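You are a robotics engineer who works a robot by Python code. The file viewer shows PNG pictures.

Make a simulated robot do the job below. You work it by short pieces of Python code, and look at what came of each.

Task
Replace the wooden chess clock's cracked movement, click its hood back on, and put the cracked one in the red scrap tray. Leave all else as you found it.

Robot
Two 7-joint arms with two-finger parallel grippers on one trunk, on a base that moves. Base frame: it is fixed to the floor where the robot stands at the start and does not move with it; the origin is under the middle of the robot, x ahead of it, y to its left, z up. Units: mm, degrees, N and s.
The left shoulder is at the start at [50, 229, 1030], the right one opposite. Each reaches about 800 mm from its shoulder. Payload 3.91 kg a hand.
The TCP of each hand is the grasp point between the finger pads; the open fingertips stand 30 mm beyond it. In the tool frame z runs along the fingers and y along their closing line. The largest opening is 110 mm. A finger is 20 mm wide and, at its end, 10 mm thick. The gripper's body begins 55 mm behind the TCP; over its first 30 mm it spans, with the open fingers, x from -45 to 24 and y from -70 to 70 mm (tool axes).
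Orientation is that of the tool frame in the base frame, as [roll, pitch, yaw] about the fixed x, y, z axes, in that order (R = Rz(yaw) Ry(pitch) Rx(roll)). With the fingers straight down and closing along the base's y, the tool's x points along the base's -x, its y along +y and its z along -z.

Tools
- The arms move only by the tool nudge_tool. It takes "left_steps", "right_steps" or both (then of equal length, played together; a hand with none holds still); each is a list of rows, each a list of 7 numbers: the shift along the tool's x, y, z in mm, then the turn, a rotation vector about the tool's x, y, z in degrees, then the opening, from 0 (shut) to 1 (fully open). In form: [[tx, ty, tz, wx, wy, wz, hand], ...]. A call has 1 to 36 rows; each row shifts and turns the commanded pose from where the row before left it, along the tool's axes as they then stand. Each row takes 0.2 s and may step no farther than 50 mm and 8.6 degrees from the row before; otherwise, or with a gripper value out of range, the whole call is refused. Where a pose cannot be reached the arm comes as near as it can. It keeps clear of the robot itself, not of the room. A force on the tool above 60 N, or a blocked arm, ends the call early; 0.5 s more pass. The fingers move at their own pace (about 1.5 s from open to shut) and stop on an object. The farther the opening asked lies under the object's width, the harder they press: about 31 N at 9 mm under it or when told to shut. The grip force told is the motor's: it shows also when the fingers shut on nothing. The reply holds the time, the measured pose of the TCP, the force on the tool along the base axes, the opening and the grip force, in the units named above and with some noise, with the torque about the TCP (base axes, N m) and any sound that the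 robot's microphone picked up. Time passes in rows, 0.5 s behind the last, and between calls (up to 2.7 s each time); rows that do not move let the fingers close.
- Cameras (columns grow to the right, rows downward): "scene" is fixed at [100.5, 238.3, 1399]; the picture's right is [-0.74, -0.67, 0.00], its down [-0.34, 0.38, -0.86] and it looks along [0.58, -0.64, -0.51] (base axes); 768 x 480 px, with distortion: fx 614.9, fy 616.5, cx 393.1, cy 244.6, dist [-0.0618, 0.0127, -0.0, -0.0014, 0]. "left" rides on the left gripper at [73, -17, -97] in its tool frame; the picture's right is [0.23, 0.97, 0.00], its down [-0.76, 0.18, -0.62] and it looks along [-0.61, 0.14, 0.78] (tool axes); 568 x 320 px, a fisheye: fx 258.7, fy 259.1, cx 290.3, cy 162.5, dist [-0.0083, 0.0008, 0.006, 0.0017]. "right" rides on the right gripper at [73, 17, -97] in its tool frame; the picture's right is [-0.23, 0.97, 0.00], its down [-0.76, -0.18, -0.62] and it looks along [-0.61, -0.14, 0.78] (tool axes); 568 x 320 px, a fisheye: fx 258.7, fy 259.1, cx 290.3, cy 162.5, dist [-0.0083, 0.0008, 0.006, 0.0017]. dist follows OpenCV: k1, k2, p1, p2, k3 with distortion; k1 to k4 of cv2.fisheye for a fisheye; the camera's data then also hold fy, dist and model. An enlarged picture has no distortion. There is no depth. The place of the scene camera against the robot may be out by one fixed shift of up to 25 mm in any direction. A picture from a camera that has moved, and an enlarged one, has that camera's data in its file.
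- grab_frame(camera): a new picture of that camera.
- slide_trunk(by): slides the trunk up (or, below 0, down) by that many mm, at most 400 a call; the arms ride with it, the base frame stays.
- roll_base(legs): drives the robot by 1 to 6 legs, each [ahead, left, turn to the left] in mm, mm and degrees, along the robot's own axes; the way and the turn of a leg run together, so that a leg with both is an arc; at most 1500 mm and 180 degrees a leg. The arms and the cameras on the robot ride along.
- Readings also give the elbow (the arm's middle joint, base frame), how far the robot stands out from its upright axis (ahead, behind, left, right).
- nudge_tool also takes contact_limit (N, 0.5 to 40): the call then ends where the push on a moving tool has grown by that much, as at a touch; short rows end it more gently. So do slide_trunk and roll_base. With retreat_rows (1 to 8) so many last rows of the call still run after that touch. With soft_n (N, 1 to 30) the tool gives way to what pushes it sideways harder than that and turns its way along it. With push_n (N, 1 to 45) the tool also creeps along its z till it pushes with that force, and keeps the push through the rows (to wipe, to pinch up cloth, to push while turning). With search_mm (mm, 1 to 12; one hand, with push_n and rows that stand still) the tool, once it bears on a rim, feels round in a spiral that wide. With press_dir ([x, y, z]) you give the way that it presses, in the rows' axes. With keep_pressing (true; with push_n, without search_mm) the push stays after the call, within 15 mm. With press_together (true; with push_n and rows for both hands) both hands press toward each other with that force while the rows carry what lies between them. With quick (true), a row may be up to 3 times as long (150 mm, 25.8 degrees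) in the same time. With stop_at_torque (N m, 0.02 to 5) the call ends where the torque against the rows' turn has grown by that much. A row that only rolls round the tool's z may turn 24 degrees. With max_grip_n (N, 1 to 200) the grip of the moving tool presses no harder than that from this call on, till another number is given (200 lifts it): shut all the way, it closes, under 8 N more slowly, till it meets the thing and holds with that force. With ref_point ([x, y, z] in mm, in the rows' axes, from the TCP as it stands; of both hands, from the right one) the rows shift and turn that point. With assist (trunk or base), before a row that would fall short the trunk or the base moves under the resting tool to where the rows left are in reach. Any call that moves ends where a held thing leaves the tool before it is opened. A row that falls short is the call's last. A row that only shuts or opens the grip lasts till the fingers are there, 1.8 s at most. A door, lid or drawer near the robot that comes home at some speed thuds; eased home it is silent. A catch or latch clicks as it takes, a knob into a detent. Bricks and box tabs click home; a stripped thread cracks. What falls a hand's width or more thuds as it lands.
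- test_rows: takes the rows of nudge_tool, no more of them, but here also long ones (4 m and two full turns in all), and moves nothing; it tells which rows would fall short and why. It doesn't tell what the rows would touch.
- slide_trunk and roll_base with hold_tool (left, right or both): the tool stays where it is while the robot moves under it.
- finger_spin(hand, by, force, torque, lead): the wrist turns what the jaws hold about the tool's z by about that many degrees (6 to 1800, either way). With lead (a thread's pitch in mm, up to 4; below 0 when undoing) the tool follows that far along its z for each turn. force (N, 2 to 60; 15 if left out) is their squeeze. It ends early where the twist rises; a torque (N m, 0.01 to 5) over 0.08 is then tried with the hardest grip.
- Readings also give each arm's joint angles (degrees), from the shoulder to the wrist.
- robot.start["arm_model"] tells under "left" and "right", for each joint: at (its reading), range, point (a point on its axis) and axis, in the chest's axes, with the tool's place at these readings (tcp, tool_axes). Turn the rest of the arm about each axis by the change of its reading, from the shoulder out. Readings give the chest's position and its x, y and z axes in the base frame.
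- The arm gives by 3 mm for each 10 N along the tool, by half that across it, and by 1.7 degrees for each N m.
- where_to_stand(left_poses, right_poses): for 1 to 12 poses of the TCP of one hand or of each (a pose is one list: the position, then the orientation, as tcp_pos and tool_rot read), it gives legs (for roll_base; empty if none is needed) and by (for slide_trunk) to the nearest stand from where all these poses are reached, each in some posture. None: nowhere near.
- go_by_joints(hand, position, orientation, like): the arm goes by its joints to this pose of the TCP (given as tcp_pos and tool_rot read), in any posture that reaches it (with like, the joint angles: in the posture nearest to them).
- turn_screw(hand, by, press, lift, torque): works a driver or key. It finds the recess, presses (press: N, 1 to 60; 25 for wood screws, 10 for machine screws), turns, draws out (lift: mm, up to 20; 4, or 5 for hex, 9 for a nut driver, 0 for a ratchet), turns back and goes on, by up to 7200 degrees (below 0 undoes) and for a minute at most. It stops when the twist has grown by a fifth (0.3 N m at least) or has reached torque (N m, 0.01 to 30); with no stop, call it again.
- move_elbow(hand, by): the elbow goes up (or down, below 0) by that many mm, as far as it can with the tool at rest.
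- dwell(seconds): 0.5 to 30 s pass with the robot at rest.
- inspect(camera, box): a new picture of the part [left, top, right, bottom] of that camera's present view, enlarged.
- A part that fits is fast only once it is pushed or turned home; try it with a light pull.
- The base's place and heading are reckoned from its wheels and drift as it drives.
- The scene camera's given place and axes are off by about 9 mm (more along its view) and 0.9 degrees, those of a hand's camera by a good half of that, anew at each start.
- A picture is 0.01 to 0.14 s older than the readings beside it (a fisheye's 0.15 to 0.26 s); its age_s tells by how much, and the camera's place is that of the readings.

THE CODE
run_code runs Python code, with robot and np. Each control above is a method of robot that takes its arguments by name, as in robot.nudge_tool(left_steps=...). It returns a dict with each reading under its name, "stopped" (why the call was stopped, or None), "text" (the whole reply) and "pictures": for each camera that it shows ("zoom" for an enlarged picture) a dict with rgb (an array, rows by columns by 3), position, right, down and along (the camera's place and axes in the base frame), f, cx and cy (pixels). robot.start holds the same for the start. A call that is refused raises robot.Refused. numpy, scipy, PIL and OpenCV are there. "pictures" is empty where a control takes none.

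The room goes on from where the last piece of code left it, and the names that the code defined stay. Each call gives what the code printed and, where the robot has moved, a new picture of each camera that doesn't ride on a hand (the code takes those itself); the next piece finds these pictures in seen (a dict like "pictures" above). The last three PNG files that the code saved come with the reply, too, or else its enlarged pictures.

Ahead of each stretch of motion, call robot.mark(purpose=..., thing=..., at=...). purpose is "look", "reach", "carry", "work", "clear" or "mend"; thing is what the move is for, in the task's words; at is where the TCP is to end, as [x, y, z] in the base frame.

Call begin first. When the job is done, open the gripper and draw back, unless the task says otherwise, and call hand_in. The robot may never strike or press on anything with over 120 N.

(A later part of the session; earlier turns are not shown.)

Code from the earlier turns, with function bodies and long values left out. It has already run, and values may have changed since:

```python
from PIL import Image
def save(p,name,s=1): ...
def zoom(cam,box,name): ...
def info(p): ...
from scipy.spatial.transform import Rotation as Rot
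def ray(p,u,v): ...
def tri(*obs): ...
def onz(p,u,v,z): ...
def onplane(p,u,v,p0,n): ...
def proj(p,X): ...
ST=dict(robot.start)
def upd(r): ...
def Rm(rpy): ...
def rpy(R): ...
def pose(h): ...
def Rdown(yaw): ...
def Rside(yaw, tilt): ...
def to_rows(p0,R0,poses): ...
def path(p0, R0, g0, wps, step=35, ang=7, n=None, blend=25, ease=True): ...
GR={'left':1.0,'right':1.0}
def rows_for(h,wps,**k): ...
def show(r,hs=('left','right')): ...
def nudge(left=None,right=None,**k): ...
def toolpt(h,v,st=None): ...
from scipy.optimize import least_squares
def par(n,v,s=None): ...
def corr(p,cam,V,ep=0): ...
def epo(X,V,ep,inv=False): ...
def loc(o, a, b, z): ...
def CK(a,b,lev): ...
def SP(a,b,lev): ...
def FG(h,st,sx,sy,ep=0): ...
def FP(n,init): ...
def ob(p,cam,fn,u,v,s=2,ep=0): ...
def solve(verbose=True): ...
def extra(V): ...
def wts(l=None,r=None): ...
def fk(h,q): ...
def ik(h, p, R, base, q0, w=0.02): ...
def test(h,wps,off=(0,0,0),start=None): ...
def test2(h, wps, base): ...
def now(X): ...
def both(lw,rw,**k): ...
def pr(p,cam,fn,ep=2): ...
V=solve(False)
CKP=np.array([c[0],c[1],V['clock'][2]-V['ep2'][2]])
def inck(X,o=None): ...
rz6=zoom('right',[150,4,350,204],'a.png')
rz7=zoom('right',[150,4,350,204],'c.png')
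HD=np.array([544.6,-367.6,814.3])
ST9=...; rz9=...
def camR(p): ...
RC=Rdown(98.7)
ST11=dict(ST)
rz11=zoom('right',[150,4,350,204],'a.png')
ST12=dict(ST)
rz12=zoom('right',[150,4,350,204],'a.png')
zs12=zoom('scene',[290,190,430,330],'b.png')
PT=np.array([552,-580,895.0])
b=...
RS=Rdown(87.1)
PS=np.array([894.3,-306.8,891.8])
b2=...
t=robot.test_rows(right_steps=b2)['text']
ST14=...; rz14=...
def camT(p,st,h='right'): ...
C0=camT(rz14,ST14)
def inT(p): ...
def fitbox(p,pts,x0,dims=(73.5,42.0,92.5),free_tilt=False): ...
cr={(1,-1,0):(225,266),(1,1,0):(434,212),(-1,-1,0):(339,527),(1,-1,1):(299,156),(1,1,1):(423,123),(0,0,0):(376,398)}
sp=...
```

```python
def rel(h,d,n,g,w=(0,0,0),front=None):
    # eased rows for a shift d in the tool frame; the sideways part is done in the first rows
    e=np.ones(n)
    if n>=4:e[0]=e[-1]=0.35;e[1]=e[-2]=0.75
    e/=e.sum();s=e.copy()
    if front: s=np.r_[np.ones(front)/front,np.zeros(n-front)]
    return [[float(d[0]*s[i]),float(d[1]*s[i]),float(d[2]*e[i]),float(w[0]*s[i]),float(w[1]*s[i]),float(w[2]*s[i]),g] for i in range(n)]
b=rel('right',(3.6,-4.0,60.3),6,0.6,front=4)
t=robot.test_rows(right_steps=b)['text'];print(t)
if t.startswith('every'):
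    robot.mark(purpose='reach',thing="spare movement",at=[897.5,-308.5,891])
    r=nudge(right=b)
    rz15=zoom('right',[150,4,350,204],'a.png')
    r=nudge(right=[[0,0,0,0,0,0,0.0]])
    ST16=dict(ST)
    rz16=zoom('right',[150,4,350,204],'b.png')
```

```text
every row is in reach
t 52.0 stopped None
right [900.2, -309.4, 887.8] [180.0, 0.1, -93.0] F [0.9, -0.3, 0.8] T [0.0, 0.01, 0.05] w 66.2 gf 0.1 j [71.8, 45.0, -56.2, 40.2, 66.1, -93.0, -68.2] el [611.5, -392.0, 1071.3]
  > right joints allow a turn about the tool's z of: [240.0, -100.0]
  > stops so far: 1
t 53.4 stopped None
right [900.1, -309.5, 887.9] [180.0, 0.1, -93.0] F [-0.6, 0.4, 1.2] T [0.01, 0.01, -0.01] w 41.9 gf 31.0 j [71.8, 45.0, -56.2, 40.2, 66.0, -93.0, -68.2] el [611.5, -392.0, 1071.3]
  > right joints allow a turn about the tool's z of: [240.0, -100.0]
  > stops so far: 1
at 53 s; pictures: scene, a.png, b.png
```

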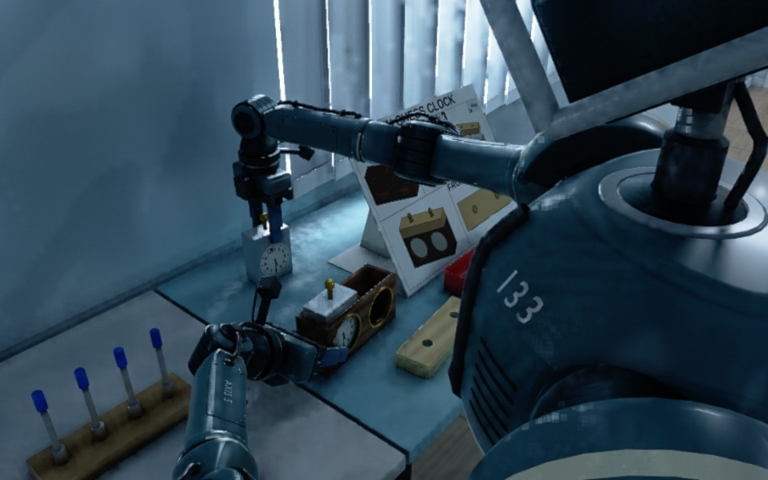

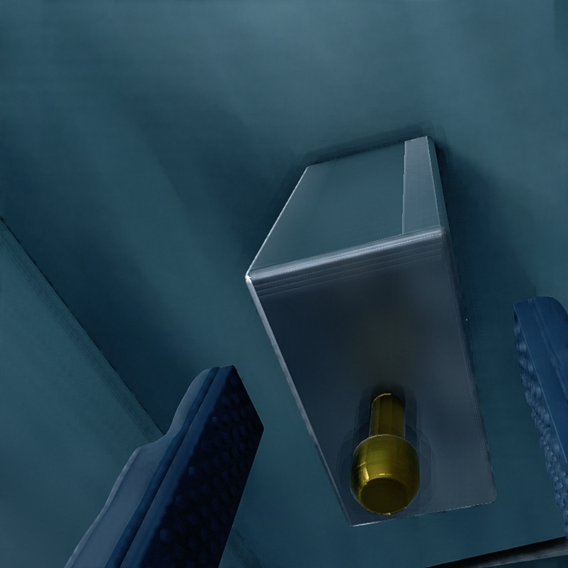

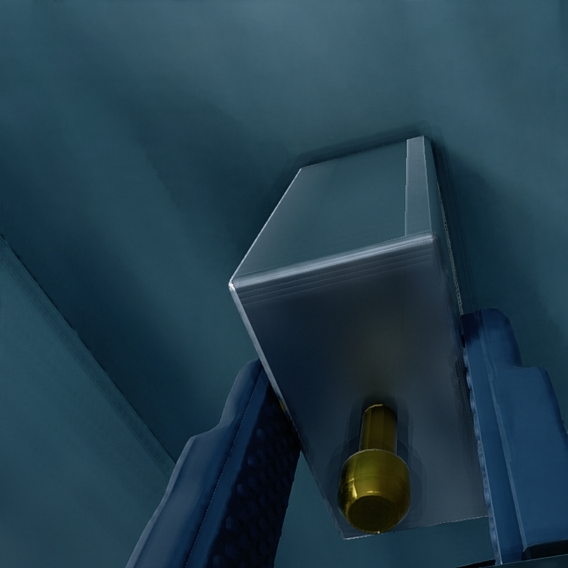

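```python
sp2={(1,-1,0):(228,286),(1,1,0):(438,231),(-1,-1,0):(343,540),(1,-1,1):(301,169),(1,1,1):(423,135),(0,0,0):(377,415)}
print('spare in hand',fitbox(rz16,sp2,[0,0,18,0]),fitbox(rz16,sp2,[0,0,18,0],free_tilt=True))
print('cracked',fitbox(rz12,cr,[0,0,18,0]),fitbox(rz12,cr,[0,0,18,0],free_tilt=True))
def enh(p,box,name,s=4,gamma=0.6):
    a=p['rgb'][box[1]:box[3],box[0]:box[2]].astype(float)/255
    a=(np.clip(a/np.percentile(a,99.5),0,1)**gamma*255).astype(np.uint8)
    Image.fromarray(a).resize((a.shape[1]*s,a.shape[0]*s),Image.BICUBIC).save(name)
enh(rz12,(210,40,500,300),'a.png',3);enh(rz16,(210,40,500,300),'b.png',3)
```

```text
spare in hand ([-2.43, 0.98, 15.1, -0.32], np.float64(5.1)) ([-2.57, 0.82, 15.25, -0.5, -0.56, 0.24], np.float64(3.6))
cracked ([0.57, 1.02, 17.31, -0.0], np.float64(4.8)) ([0.4, 0.82, 17.5, -0.24, -0.73, 0.29], np.float64(2.5))
at 53 s; pictures: a.png, b.png
```

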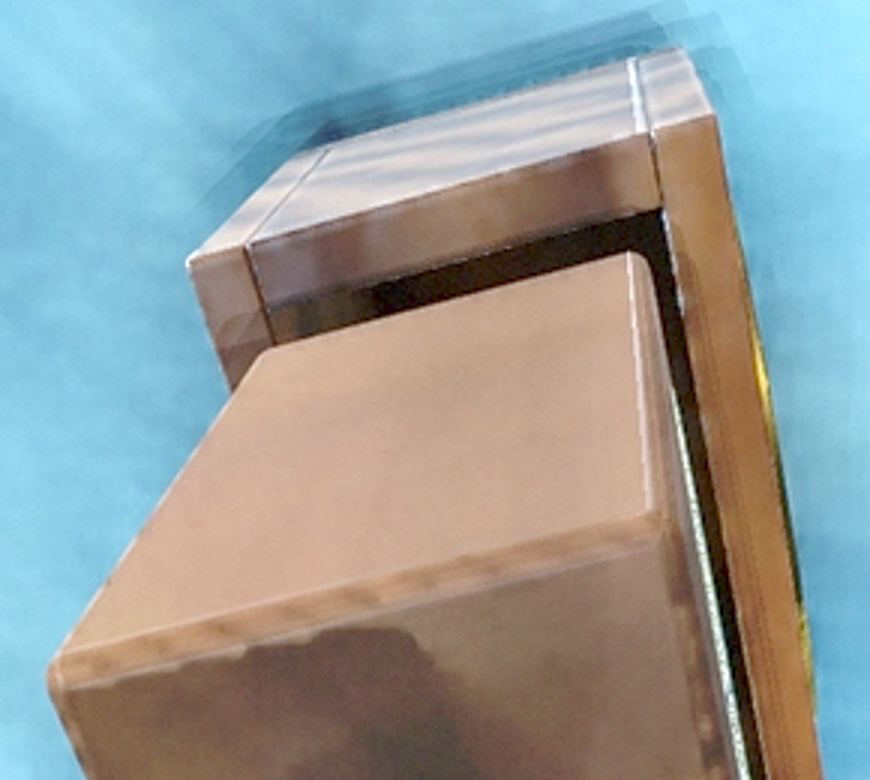

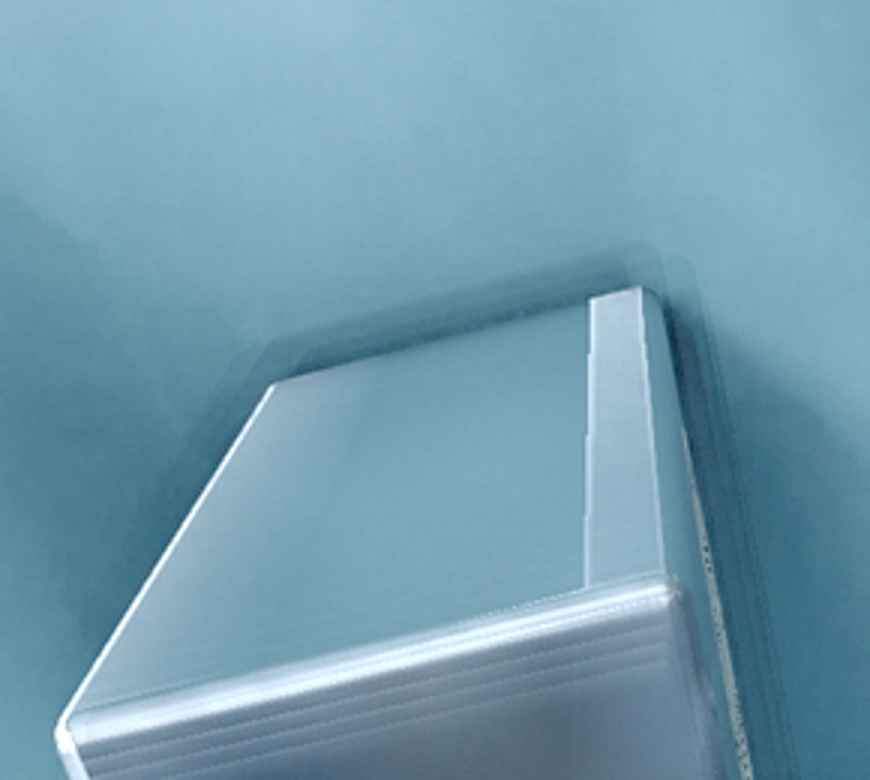

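```python
PI=loc(CKP,1.3,-46.2,984.0);RC=Rdown(98.6)
p0=np.array(ST['right_tcp_pos'])
b=rows_for('right',[(p0+[0,2,35],RS,0),([885,-290,992],RS,0),([770,-292,1003],Rdown(93),0),(PI+[22,3,14],RC,0),(PI,RC,0)],step=27,blend=25)
t=robot.test_rows(right_steps=b)['text'];print(len(b),t)
if t.startswith('every'):
    robot.mark(purpose='carry',thing="spare movement",at=PI.tolist())
    r=nudge(right=b);print(inck(ST['right_tcp_pos']))
    ST17=dict(ST)
    rz17=zoom('right',[150,4,350,204],'c.png')
    zs17=zoom('scene',[290,190,430,330],'b.png')
    enh(rz17,(210,40,500,300),'a.png',3)
```

```text
15 every row is in reach
t 56.8 stopped None
right [658.0, -319.6, 982.5] [179.9, 0.2, -81.4] F [0.4, -0.5, -2.1] T [0.03, -0.02, -0.01] w 41.9 gf 30.5 j [62.8, 85.9, -52.6, 118.2, 93.4, -99.8, -38.4] el [491.7, -564.5, 1122.0]
  > right joints allow a turn about the tool's z of: [210.0, -130.0]
  > stops so far: 1
[ -1.2 -48.2 982.5]
at 57 s; pictures: scene, c.png, b.png, a.png
```

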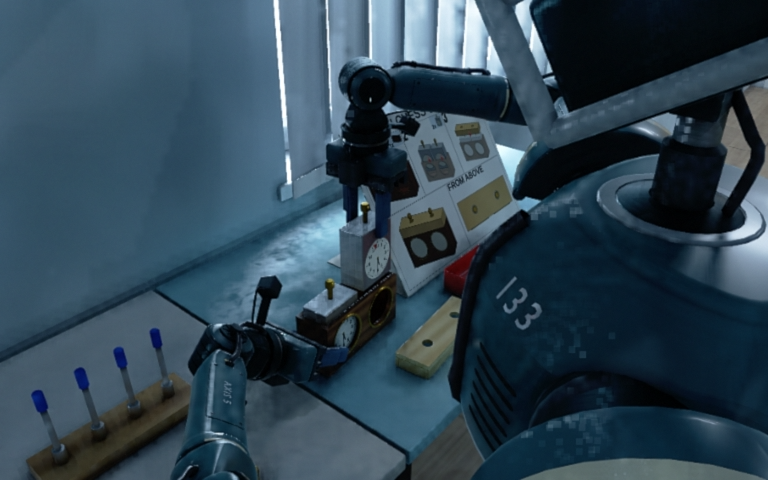

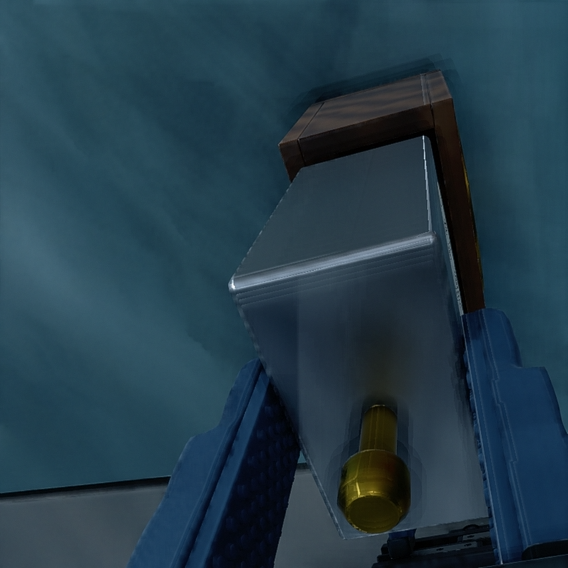

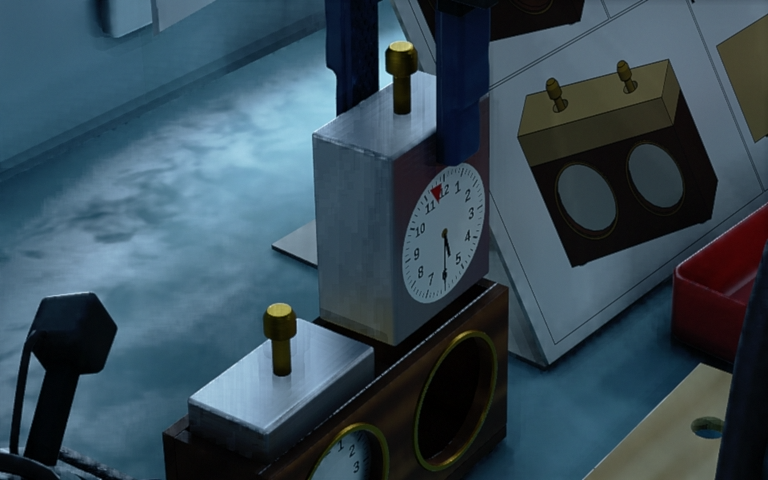

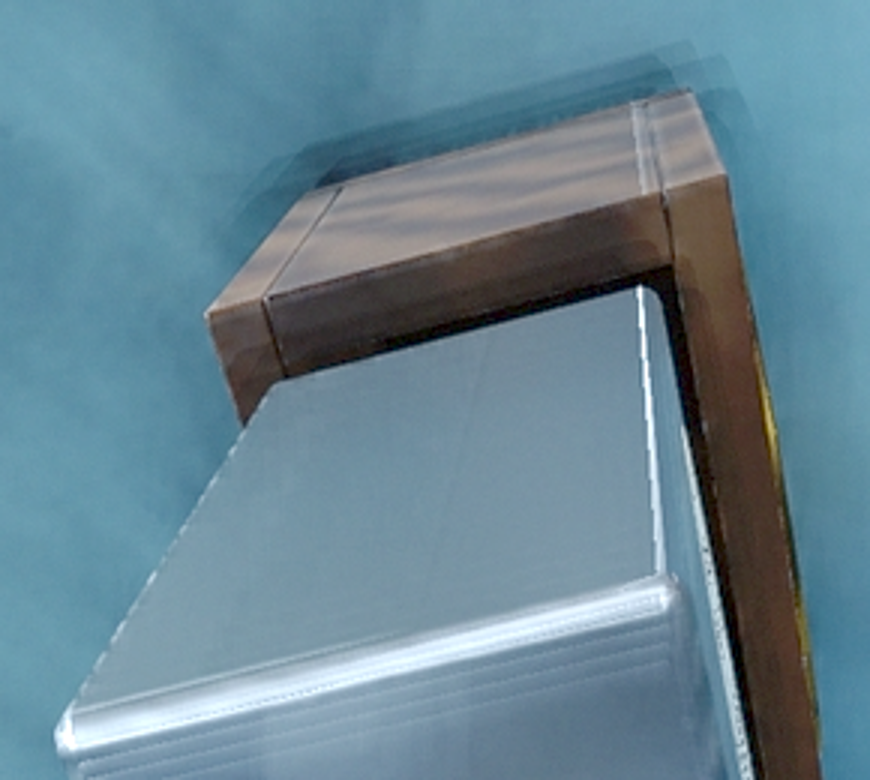

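```python
def e2(u,v): return np.array([(u+0.5)/3+210-0.5,(v+0.5)/3+40-0.5])
c12=dict(BR=e2(188,260),FR=e2(717,114),sb=e2(247,244),sf=e2(651,131),inf=e2(663,207),inb=e2(268,311),botF=e2(683,47))
c17=dict(BR=e2(206,314),FR=e2(727,174),sb=e2(264,298),sf=e2(663,193),inf=e2(672,265),botF=e2(692,90))
for nm,p,c,z_ in (('cracked',rz12,c12,118.3),('spare',rz17,c17,115.3)):
    q=inT(p);print(nm,{k:onz(q,*v,z_+(85 if k=='botF' else 0))[:2].round(1).tolist() for k,v in c.items()})
print('bottom corners cracked',onz(inT(rz12),*e2(268,347),110),onz(inT(rz12),*e2(647,248),110))
print('bottom corners spare',onz(inT(rz17),*e2(273,381),107.8),onz(inT(rz17),*e2(654,284),107.8))
# scene camera: shift of the held movement against the cracked one's
q=corr(zs12,'scene',V)
for nm,(u0,v0),(u1,v1),z_ in (('bottom FL',(386,346),(393,344),875),('bottom BL',(311,316),(320,315),875),('knob',(393,48),(401,47),1000)):
    print(nm,inck(now(onz(q,u1,v1,z_)))-inck(now(onz(q,u0,v0,z_))))
```

```text
cracked {'BR': [46.7, -25.2], 'FR': [46.6, 32.4], 'sb': [46.6, -18.6], 'sf': [46.7, 25.5], 'inf': [39.8, 25.3], 'inb': [40.1, -18.6], 'botF': [46.6, 32.8]}
spare {'BR': [41.8, -24.6], 'FR': [41.6, 32.3], 'sb': [41.8, -18.0], 'sf': [41.4, 25.5], 'inf': [34.8, 25.1], 'botF': [41.7, 32.9]}
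bottom corners cracked [ 38.  -18.1 110. ] [ 37.8  22.9 110. ]
bottom corners spare [ 35.2 -18.3 107.8] [ 34.8  22.9 107.8]
bottom FL [-1.6 -3.   0. ]
bottom BL [-2.8 -2.9  0. ]
knob [-2.2 -2.7  0. ]
at 57 s; pictures: none, as the robot has not moved
```

```python
r=upd(robot.dwell(seconds=0.5));show(r);print(inck(ST['right_tcp_pos']))
rz18=zoom('right',[150,4,350,204],'c.png')
zs18=zoom('scene',[290,190,430,330],'b.png')
enh(rz18,(210,40,500,300),'a.png',3)
```

```text
t 57.3 stopped None
left [639.6, -188.7, 821.5] [179.9, -59.8, -81.5] F [-0.5, 1.6, 1.1] T [-0.14, -0.04, -0.1] w 57.8 gf 31.7 j [59.0, -13.5, -83.2, 49.4, -64.9, 47.9, -73.7] el [369.1, 133.4, 975.4]
right [658.3, -319.7, 982.6] [179.8, 0.2, -81.5] F [0.2, 1.2, -2.2] T [0.0, 0.03, 0.0] w 41.9 gf 30.5 j [62.8, 85.8, -52.6, 118.1, 93.4, -99.9, -38.5] el [495.8, -566.2, 1120.9]
  > stops so far: 1
[ -0.9 -48.4 982.6]
at 57 s; pictures: scene, c.png, b.png, a.png
```

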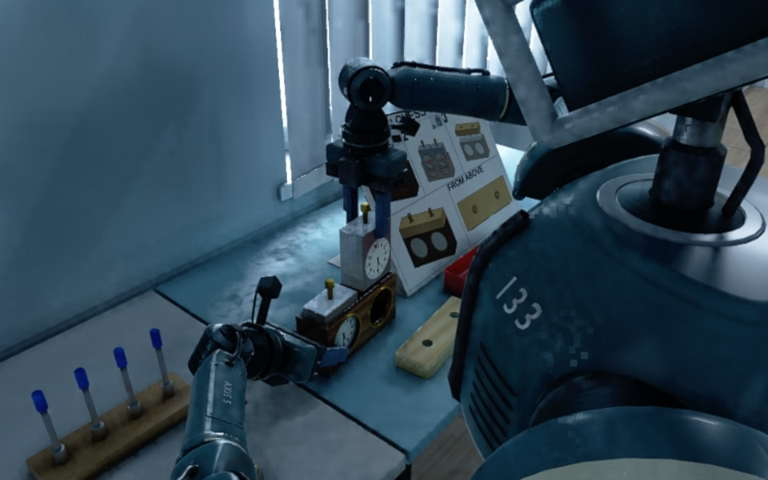

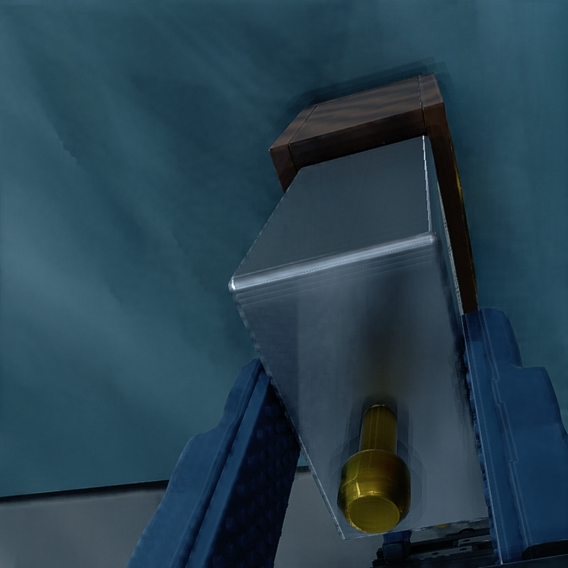

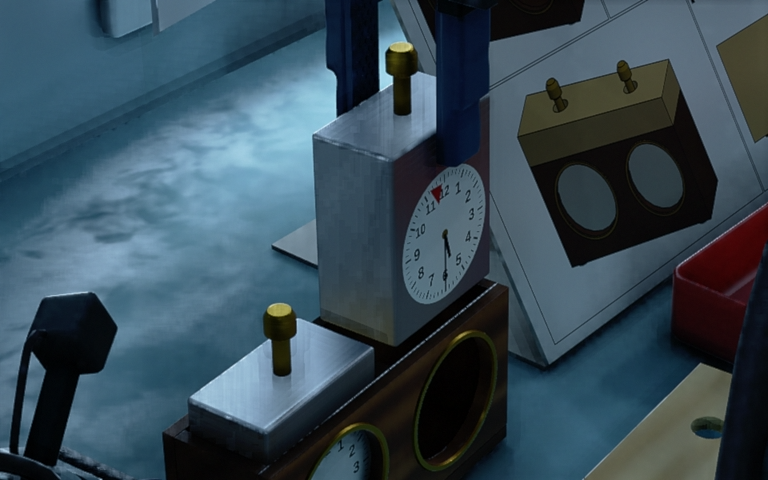

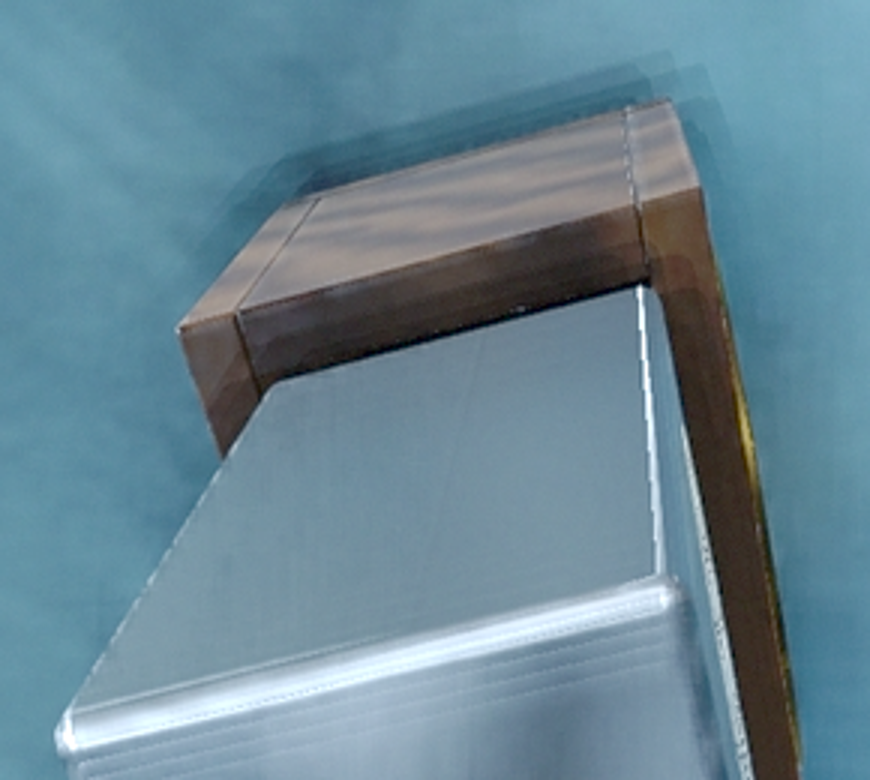

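```python
c18=dict(BR=e2(178,329),FR=e2(702,186),sb=e2(235,312),sf=e2(637,204),inf=e2(649,277),inb=e2(253,379),botF=e2(669,99))
for z_ in (114,115.3):
    q=inT(rz18);print(z_,{k:onz(q,*v,z_+(85 if k=='botF' else 0))[:2].round(1).tolist() for k,v in c18.items()})
```

```text
114 {'BR': [41.3, -27.7], 'FR': [41.3, 29.5], 'sb': [41.4, -21.2], 'sf': [41.3, 22.7], 'inf': [34.5, 22.5], 'inb': [34.8, -21.6], 'botF': [41.5, 29.5]}
115.3 {'BR': [41.1, -28.0], 'FR': [41.1, 29.6], 'sb': [41.2, -21.5], 'sf': [41.1, 22.7], 'inf': [34.3, 22.5], 'inb': [34.6, -21.9], 'botF': [41.4, 29.5]}
at 57 s; pictures: none, as the robot has not moved
```

```python
rows=[[-1.1,-1.0,0.5,0,0,0,0.0],[-1.1,-1.0,1.0,0,0,0,0.0]]+[[0,0,d,0,0,0,0.0] for d in [1.5,2,2,2,2,3,4]+[5]*12+[3,2,2,2,2,2]]
print(sum(x[2] for x in rows),len(rows))
robot.mark(purpose='carry',thing="spare movement into the case",at=loc(CKP,1.1,-46.2,898).tolist())
r=nudge(right=rows,contact_limit=6);show(r,['left']);print(inck(ST['right_tcp_pos']))
rz19=zoom('right',[150,4,350,204],'a.png')
zs19=zoom('scene',[300,220,420,330],'b.png')
```

```text
91.0 27
t 63.4 stopped stopped in row 27 (right hand): the force on the tool changed by as much as was asked; the commanded pose now lies on the row's line, as far along as the tool got
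right [660.6, -315.9, 898.1] [179.9, 0.1, -81.5] F [0.1, -0.5, -1.7] T [-0.06, -0.01, 0.0] w 41.9 gf 30.7 j [53.1, 85.6, -59.1, 118.0, 85.0, -86.1, -38.5] el [492.9, -567.6, 1112.7]
  > right joints allow a turn about the tool's z of: [210.0, -130.0]
  > stops so far: 1
  > stopped in row 27 (right hand): the force on the tool changed by as much as was asked; the commanded pose now lies on the row's line, as far along as the tool got
t 63.4 stopped stopped in row 27 (right hand): the force on the tool changed by as much as was asked; the commanded pose now lies on the row's line, as far along as the tool got
left [639.5, -188.5, 821.5] [179.8, -59.8, -81.3] F [-0.1, -0.1, 0.9] T [0.02, -0.01, 0.04] w 57.8 gf 31.7 j [59.0, -13.3, -83.3, 49.7, -65.0, 47.6, -73.4] el [363.9, 130.8, 976.0]
  > right joints allow a turn about the tool's z of: [210.0, -130.0]
  > stops so far: 1
  > stopped in row 27 (right hand): the force on the tool changed by as much as was asked; the commanded pose now lies on the row's line, as far along as the tool got
[  1.9 -44.9 898.1]
at 63 s; pictures: scene, a.png, b.png
```

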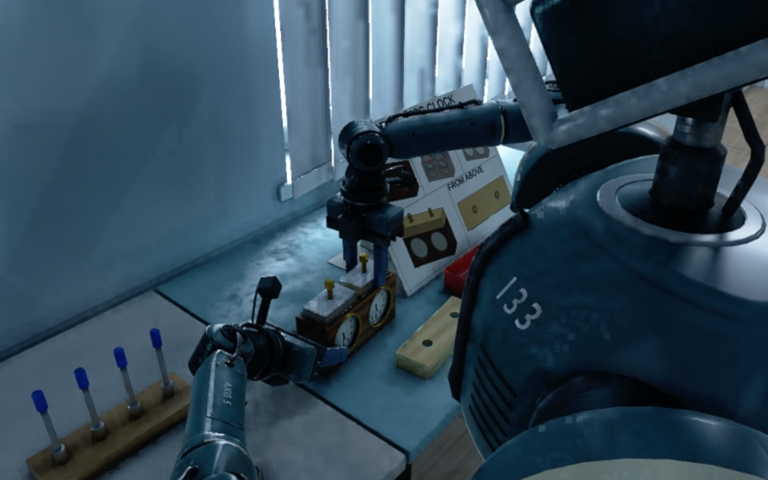

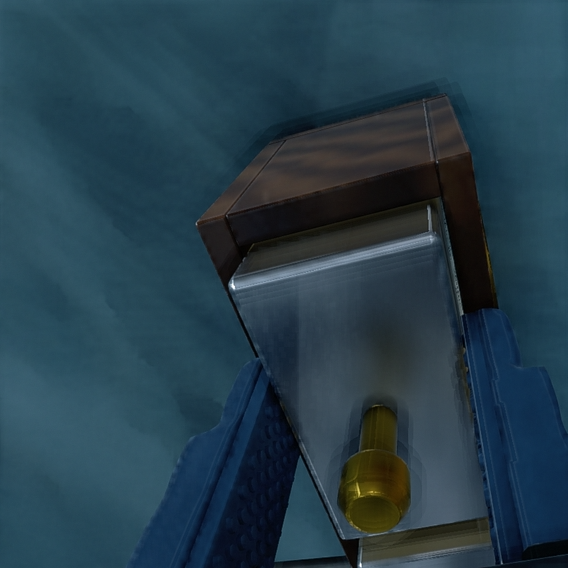

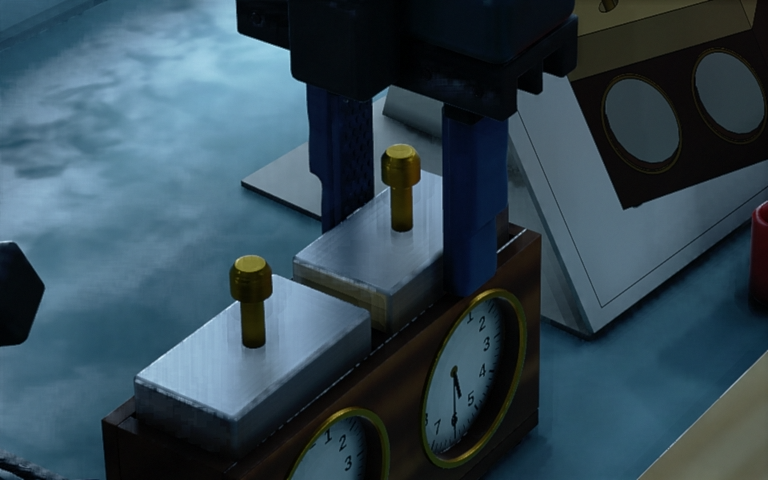

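```python
robot.mark(purpose='clear',thing="spare movement",at=loc(CKP,1.5,-45,957).tolist())
r=nudge(right=[[0,0,0,0,0,0,0.6]])
RH=Rdown(97.9);p0=np.array(ST['right_tcp_pos'])
b=rows_for('right',[(p0+[0,0,60],RC,0.62),([592,-346,958],RH,0.7),([546,-367,885],RH,0.72),(HD+[0,0,34],RH,0.72)],step=30,blend=15)+[[0,0,0,0,0,0,0.72]]
t=robot.test_rows(right_steps=b)['text'];print(len(b),t)
if t.startswith('every'):
    robot.mark(purpose='reach',thing="hood",at=HD.tolist())
    r=nudge(right=b)
    ST20=dict(ST)
    rz20=zoom('right',[150,4,350,204],'a.png')
    zs20=zoom('scene',[290,230,490,400],'b.png')
    zs20b=zoom('scene',[300,220,420,330],'c.png')
```

```text
t 64.2 stopped None
right [660.6, -314.7, 898.4] [179.9, 0.1, -81.5] F [0.2, 0.2, 0.1] T [-0.01, 0.0, 0.03] w 66.1 gf 0.0 j [53.1, 85.5, -59.0, 118.1, 85.0, -86.1, -38.4] el [495.0, -566.6, 1111.0]
  > right joints allow a turn about the tool's z of: [210.0, -130.0]
  > stops so far: 1
12 every row is in reach
t 66.8 stopped None
right [544.7, -369.3, 847.1] [179.8, -0.1, -82.0] F [-0.1, -1.0, -0.4] T [0.02, -0.03, -0.02] w 79.5 gf 0.1 j [46.3, 106.3, -75.5, 138.5, 76.0, -63.6, -32.6] el [415.6, -601.0, 1177.1]
  > right joints allow a turn about the tool's z of: [200.0, -140.0]
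  > stops so far: 1
at 67 s; pictures: scene, a.png, b.png, c.png
```

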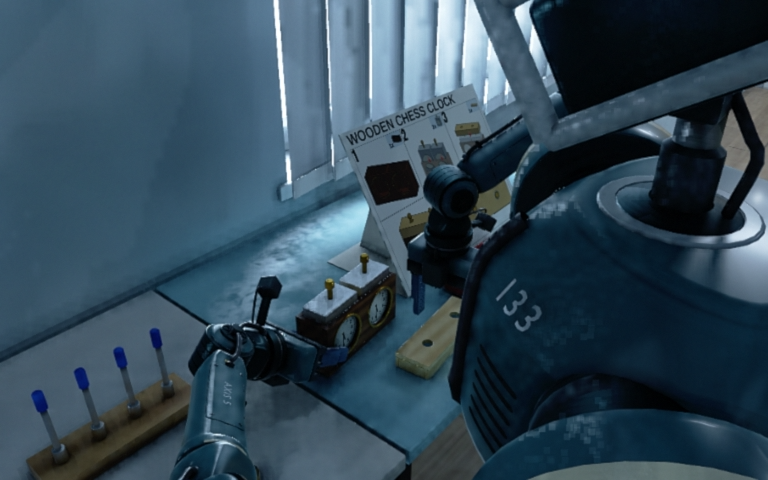

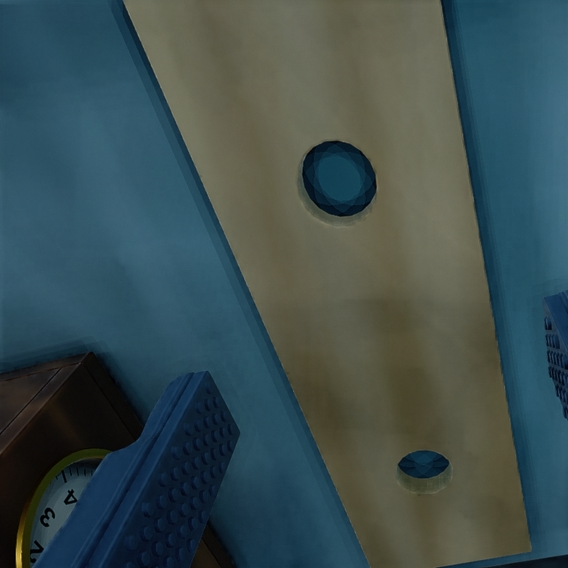

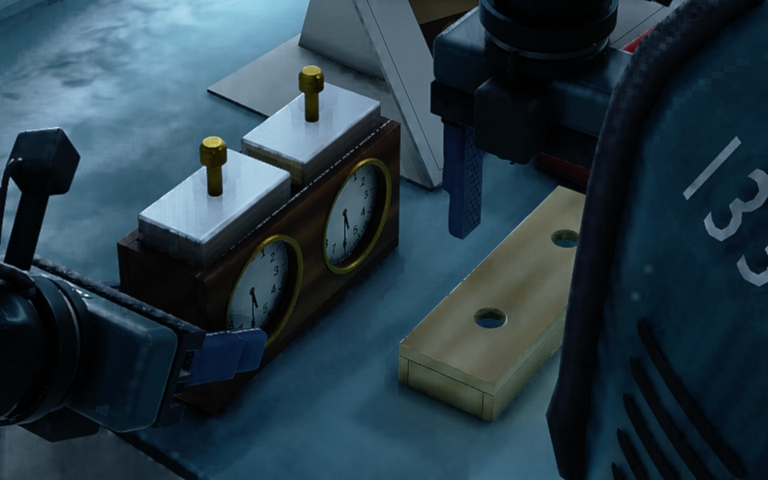

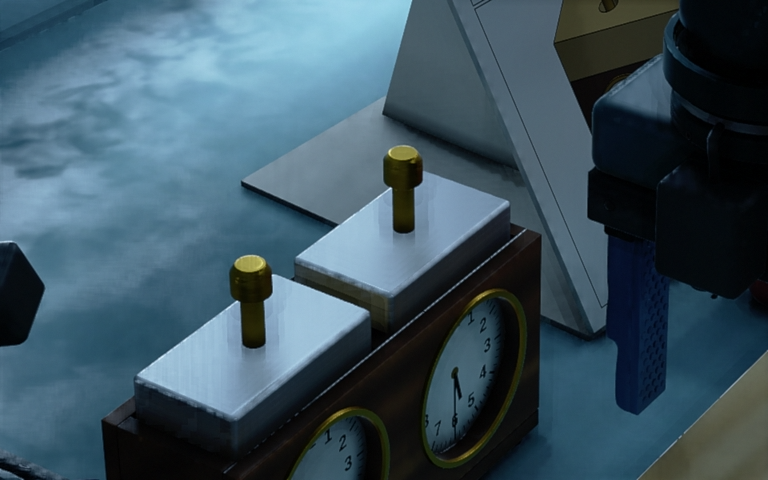

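```python
def holes(p,a,b,sep=86.0):
    q=inT(p);best=min(np.arange(-10,140,0.1),key=lambda z:abs(np.linalg.norm(onz(q,*a,z)-onz(q,*b,z))-sep))
    A,B=onz(q,*a,best),onz(q,*b,best);return ((A+B)/2).round(1),round(float(np.degrees(np.arctan2(A[1]-B[1],A[0]-B[0]))),2)
h0=holes(rz7,(306,222),(422,556));h1=holes(rz20,(338,183),(424,472));print(h0,h1)
A0=onz(inT(rz7),306,222,8.4);A1=onz(inT(rz20),338,183,40.9);print(A0,A1,onz(inT(rz7),422,556,8.4),onz(inT(rz20),424,472,40.9))
d=A1-A0;d[2]=32.6;print(d)
if np.abs(d[:2]).max()<6:
    b=rel('right',d,4,0.72,front=3)+[[0,0,0,0,0,0,0.72]]
    r=nudge(right=b)
    rz21=zoom('right',[150,4,350,204],'a.png')
```

```text
(array([0.5, 1. , 7.2]), -0.74) (array([-2.3,  2.1, 44.4]), -0.52)
[43.3  0.1  8.4] [41.3  2.3 40.9] [-43.8   1.3   8.4] [-42.5   3.   40.9]
[-1.9  2.1 32.6]
t 68.0 stopped None
right [542.6, -366.9, 816.1] [179.8, -0.1, -82.0] F [0.1, -0.2, -0.4] T [0.0, -0.03, -0.02] w 79.5 gf 0.1 j [43.1, 102.6, -79.1, 136.3, 69.5, -59.7, -29.5] el [433.1, -598.9, 1165.4]
  > right joints allow a turn about the tool's z of: [200.0, -140.0]
  > stops so far: 1
at 68 s; pictures: scene, a.png
```

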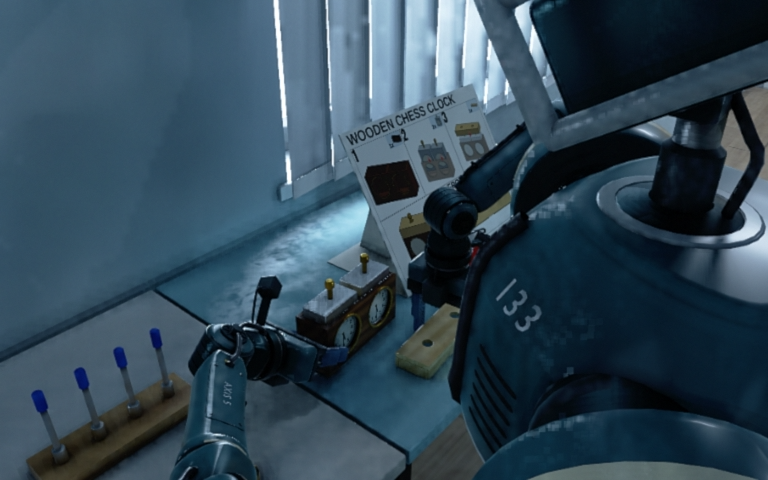

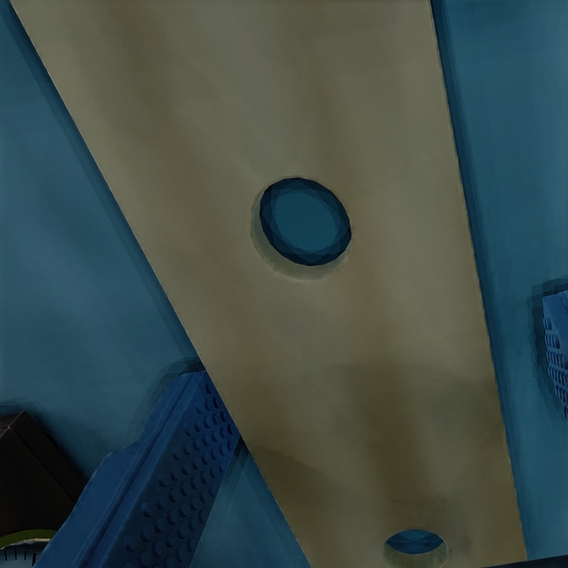

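```python
r=nudge(right=[[0,0,0,0,0,0,0.0]])
rz22=zoom('right',[150,4,350,204],'c.png')
PHV=loc(CKP,0.5,-2.0,938.0);RH=Rdown(98.0);p0=np.array(ST['right_tcp_pos'])
b=rows_for('right',[(p0+[2,0,80],RH,0),([588,-332,966],RH,0),(PHV+[0,0,28],RH,0),(PHV,RH,0)],step=28,blend=14)+[[0,0,0,0,0,0,0.0]]*2
t=robot.test_rows(right_steps=b)['text'];print(len(b),t)
if t.startswith('every') and 55<ST['right_grip_width']<60:
    robot.mark(purpose='carry',thing="hood",at=PHV.tolist())
    r=nudge(right=b);print(inck(ST['right_tcp_pos']))
    ST23=dict(ST)
    rz23=zoom('right',[150,4,350,204],'a.png')
    zs23=zoom('scene',[280,215,420,345],'b.png')
    L23=robot.grab_frame(camera='left')['pictures']['left'];save(L23,'left.png',2)
```

```text
t 69.5 stopped None
right [542.7, -366.8, 816.1] [179.8, -0.1, -82.0] F [0.2, 0.1, -0.5] T [0.03, -0.02, 0.0] w 57.8 gf 30.6 j [43.1, 102.6, -79.1, 136.3, 69.4, -59.7, -29.4] el [433.1, -598.9, 1165.4]
  > right joints allow a turn about the tool's z of: [200.0, -140.0]
  > stops so far: 1
15 every row is in reach
t 72.6 stopped None
right [650.6, -276.0, 936.5] [-179.8, 0.0, -82.1] F [0.6, 0.5, -1.0] T [-0.01, 0.01, 0.0] w 57.8 gf 31.1 j [55.3, 78.3, -51.8, 120.2, 86.1, -96.7, -30.5] el [519.9, -542.0, 1095.3]
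  > right joints allow a turn about the tool's z of: [200.0, -140.0]
  > stops so far: 1
[ -2.4  -4.  936.5]
at 73 s; pictures: scene, a.png, b.png, left.png
```

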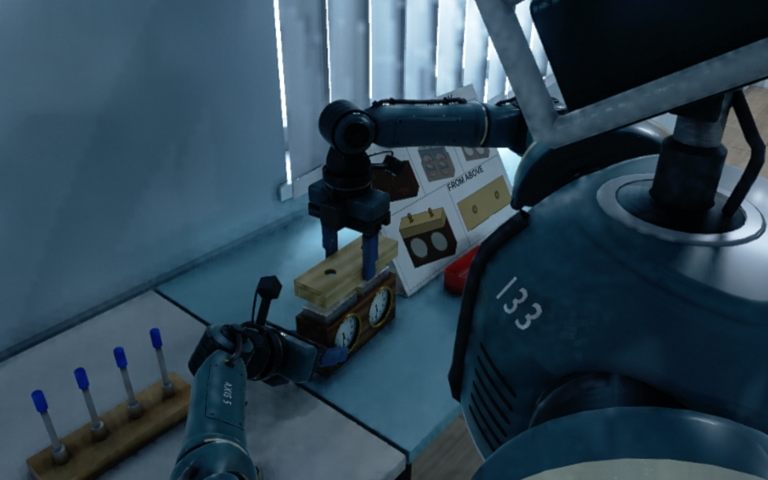

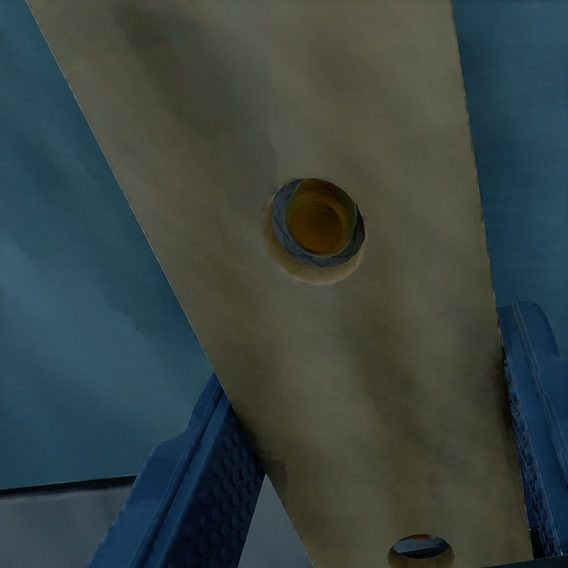

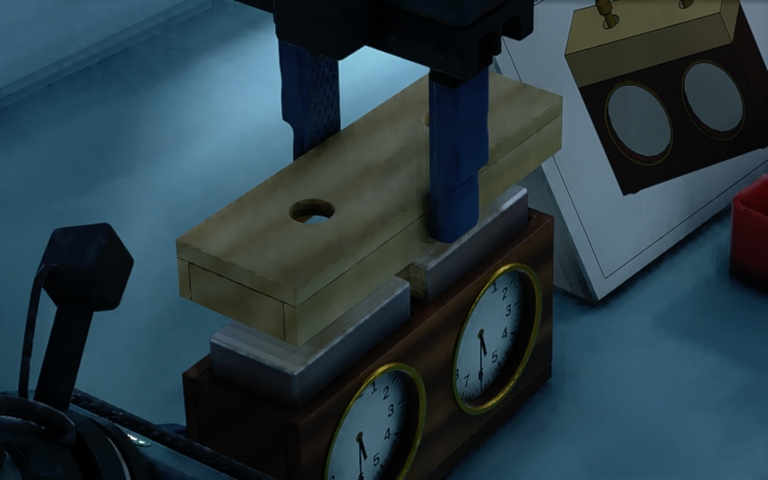

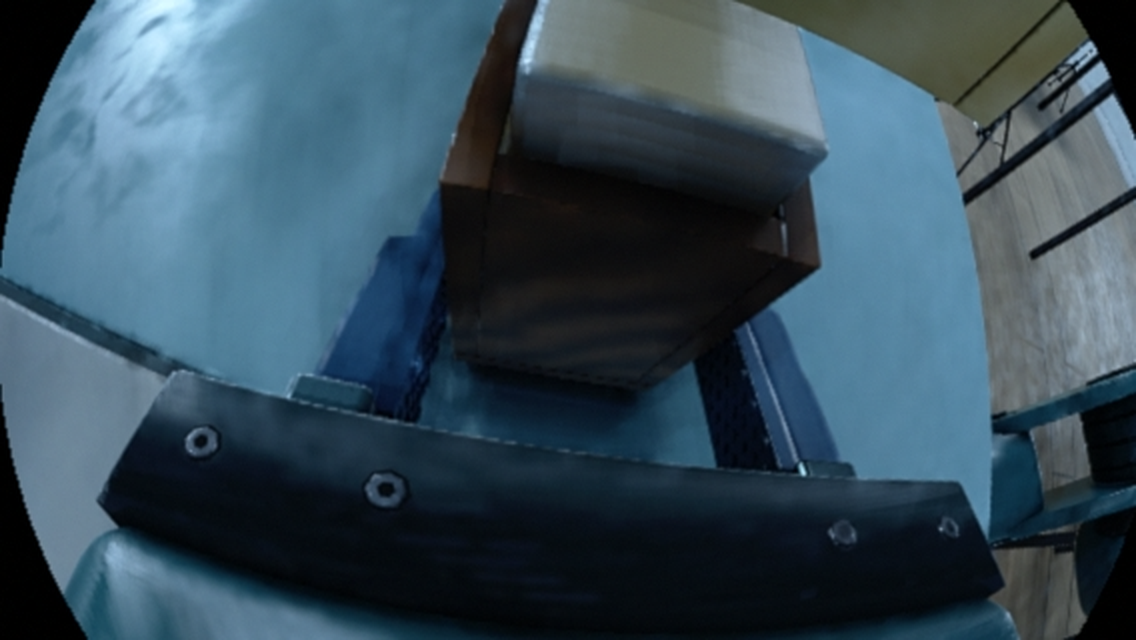

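```python
q=inT(rz23)
def edge_fit(p,pts,z):
    P=np.array([onz(inT(p),*x,z) for x in pts]);k=np.polyfit(P[:,0],P[:,1],1);return round(float(np.degrees(np.arctan(k[0]))),2),round(float(k[1]),2)
for z_ in (8,9,10,11):
    print(z_,onz(q,316,231,z_),onz(q,421,556,z_),edge_fit(rz23,[(25,0),(214,371),(314,567)],z_),edge_fit(rz23,[(451,0),(501,343),(532,560)],z_))
for z_ in (7,8.4):
    print('ref',z_,onz(inT(rz7),306,222,z_),onz(inT(rz7),422,556,z_),edge_fit(rz7,[(11,0),(210,376),(314,567)],z_),edge_fit(rz7,[(444,0),(501,343),(533,560)],z_))
print('knob',[onz(q,318,227,z_) for z_ in (21,22,23,24)],'ref knob',onz(inT(rz6),283,269,-13))
enh(rz23,(236,150,396,310),'a.png',5)
zs24=zoom('scene',[285,255,355,335],'b.png')
zs25=zoom('scene',[350,220,420,300],'c.png')
```

```text
8 [41.5  1.4  8. ] [-43.3   1.1   8. ] (0.02, -27.49) (0.22, 29.51)
9 [41.3  1.2  9. ] [-44.4   0.9   9. ] (0.02, -27.99) (0.22, 29.57)
10 [41.  1. 10.] [-45.5   0.7  10. ] (0.02, -28.48) (0.22, 29.63)
11 [40.8  0.8 11. ] [-46.6   0.4  11. ] (0.02, -28.98) (0.22, 29.69)
ref 7 [43.6  0.5  7. ] [-42.3   1.6   7. ] (-0.86, -27.72) (-0.35, 29.32)
ref 8.4 [43.3  0.1  8.4] [-43.8   1.3   8.4] (-0.86, -28.44) (-0.35, 29.39)
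knob [array([38.7, -0.8, 21. ]), array([38.5, -1. , 22. ]), array([38.2, -1.2, 23. ]), array([38. , -1.4, 24. ])] ref knob [ 43.2  -0.4 -13. ]
at 73 s; pictures: a.png, b.png, c.png
```

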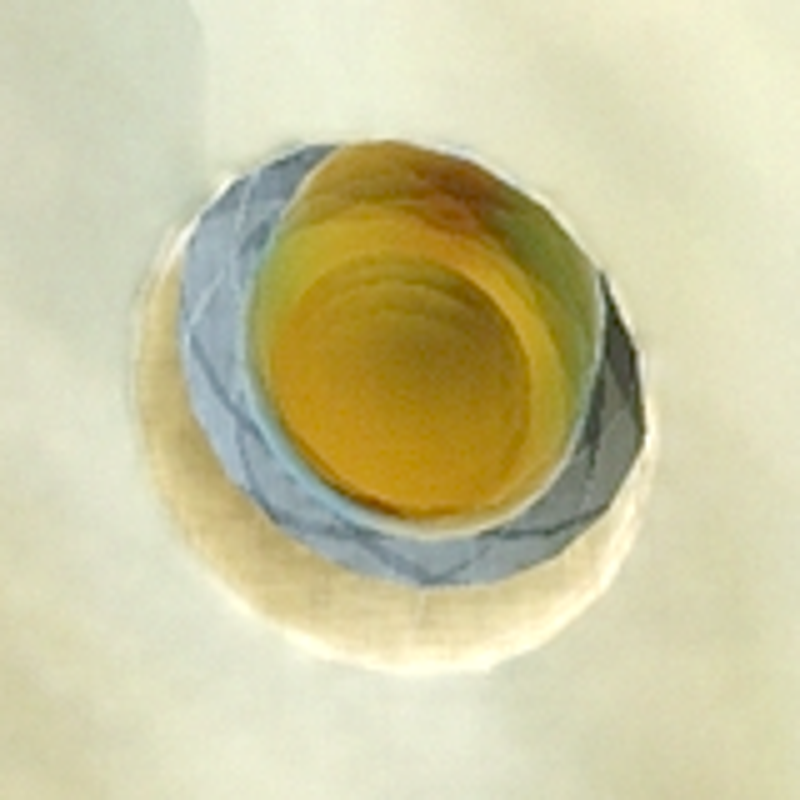

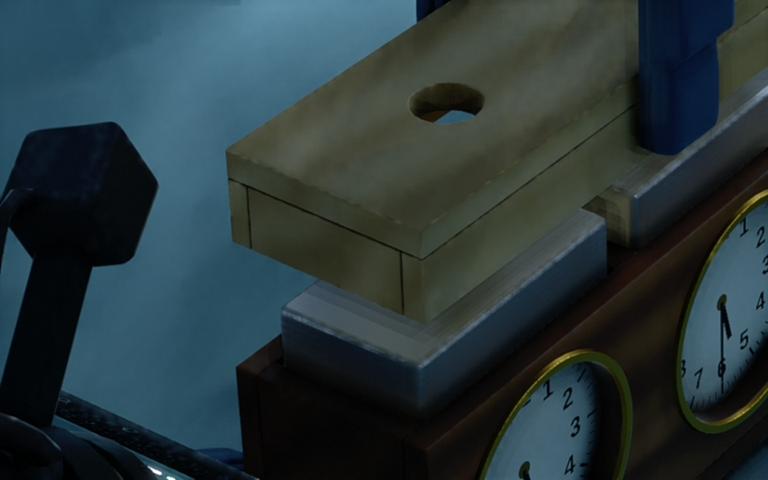

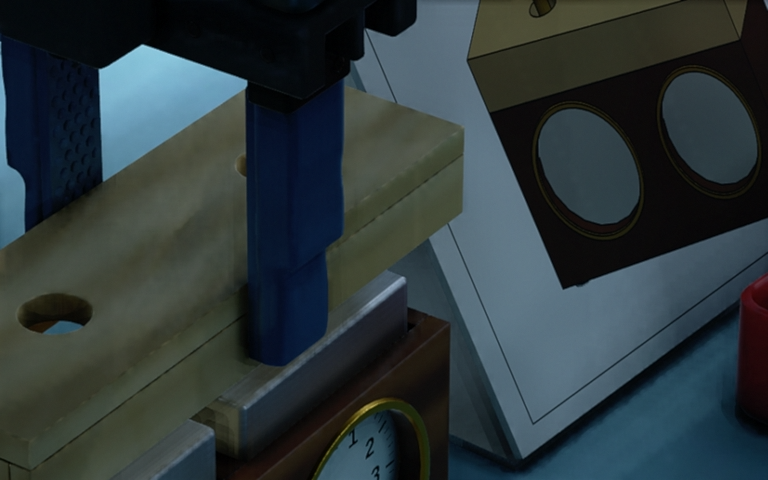

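```python
a_=corr(zs24,'scene',V);b_=corr(zs25,'scene',V)
for zb in (901.2,902.2,903.2):
    print(zb,[ (inck(now(onz(c,*h,zb)))-inck(now(onz(c,*k,867.4))))[:2].round(1).tolist() for c,h,k in ((a_,(232,241),(237,367)),(a_,(428,323),(427,447)),(b_,(463,210),(449,323)))])
lz23=zoom('left',[330,2,520,150],'a.png')
lq=corr(L23,'left',V,0)
print('case FL,BL',inck(onz(lq,410,132,867.4)),inck(onz(lq,220.5,91,867.4)))
for zb in (901.2,902.2,903.2):print(zb,'hood edge',[inck(onz(lq,u/2,v/2,zb))[:2].round(1).tolist() for u,v in ((735,0),(850,55),(955,104),(985,126))])
```

```text
901.2 [[1.5, -3.2], [-0.2, -2.2], [-1.6, -3.1]]
902.2 [[0.5, -2.1], [-1.1, -1.1], [-2.5, -1.7]]
903.2 [[-0.6, -1.1], [-2.0, -0.1], [-3.5, -0.3]]
case FL,BL [-30.5  88.6 867.4] [ 26.9  89.4 867.4]
901.2 hood edge [[0.4, 84.6], [-12.3, 86.0], [-28.8, 84.3], [-34.3, 85.0]]
902.2 hood edge [[1.1, 86.5], [-11.2, 87.8], [-27.0, 86.2], [-32.2, 86.8]]
903.2 hood edge [[1.7, 88.4], [-10.0, 89.6], [-25.1, 88.0], [-30.1, 88.7]]
at 73 s; pictures: a.png
```

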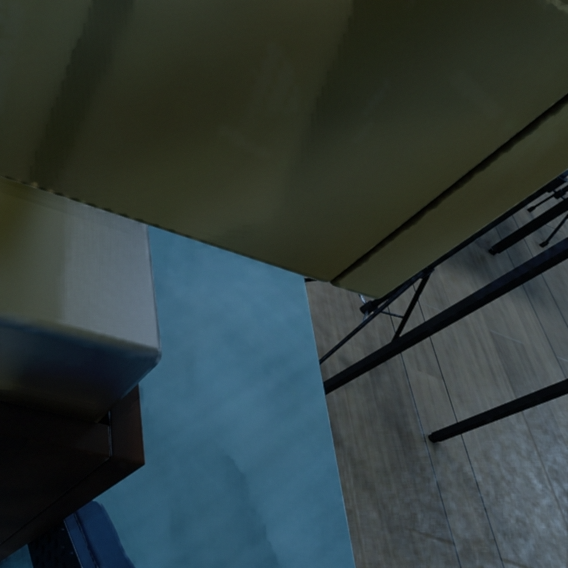

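```python
rows=[[-1.05,-0.95,0.5,0,0,-0.4,0.0],[-1.05,-0.95,1.0,0,0,-0.4,0.0]]+[[0,0,d,0,0,0,0.0] for d in [1.5,2,3,3,3,3,3,3,3,3,2,2,2,2,2,2]]
print(sum(x[2] for x in rows),len(rows))
robot.mark(purpose='carry',thing="hood onto the case",at=loc(CKP,0,-2,902).tolist())
r=nudge(right=rows,contact_limit=5);show(r,['left']);print(inck(ST['right_tcp_pos']))
rz26=zoom('right',[150,4,350,204],'a.png')
zs26=zoom('scene',[280,225,420,355],'b.png')
L26=robot.grab_frame(camera='left')['pictures']['left'];save(L26,'left.png',2)
```

```text
41.0 18
t 76.5 stopped stopped in row 17 (right hand): the force on the tool changed by as much as was asked; the commanded pose now lies on the row's line, as far along as the tool got
right [653.5, -274.2, 905.3] [179.8, -0.3, -81.2] F [-1.8, -3.2, 1.2] T [-0.03, 0.03, 0.01] w 57.8 gf 30.9 j [51.8, 77.1, -54.0, 119.1, 82.4, -92.8, -31.4] el [519.7, -541.6, 1083.5]
  > right joints allow a turn about the tool's z of: [200.0, -140.0]
  > stops so far: 1
  > stopped in row 17 (right hand): the force on the tool changed by as much as was asked; the commanded pose now lies on the row's line, as far along as the tool got
t 76.5 stopped stopped in row 17 (right hand): the force on the tool changed by as much as was asked; the commanded pose now lies on the row's line, as far along as the tool got
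left [639.6, -188.4, 821.5] [179.8, -59.8, -81.2] F [1.1, 0.8, -0.3] T [-0.01, 0.04, 0.06] w 57.8 gf 30.7 j [59.0, -13.3, -83.3, 49.6, -65.0, 47.6, -73.4] el [367.3, 131.4, 976.4]
  > right joints allow a turn about the tool's z of: [200.0, -140.0]
  > stops so far: 1
  > stopped in row 17 (right hand): the force on the tool changed by as much as was asked; the commanded pose now lies on the row's line, as far along as the tool got
[  0.7  -2.7 905.3]
at 76 s; pictures: scene, a.png, b.png, left.png
```

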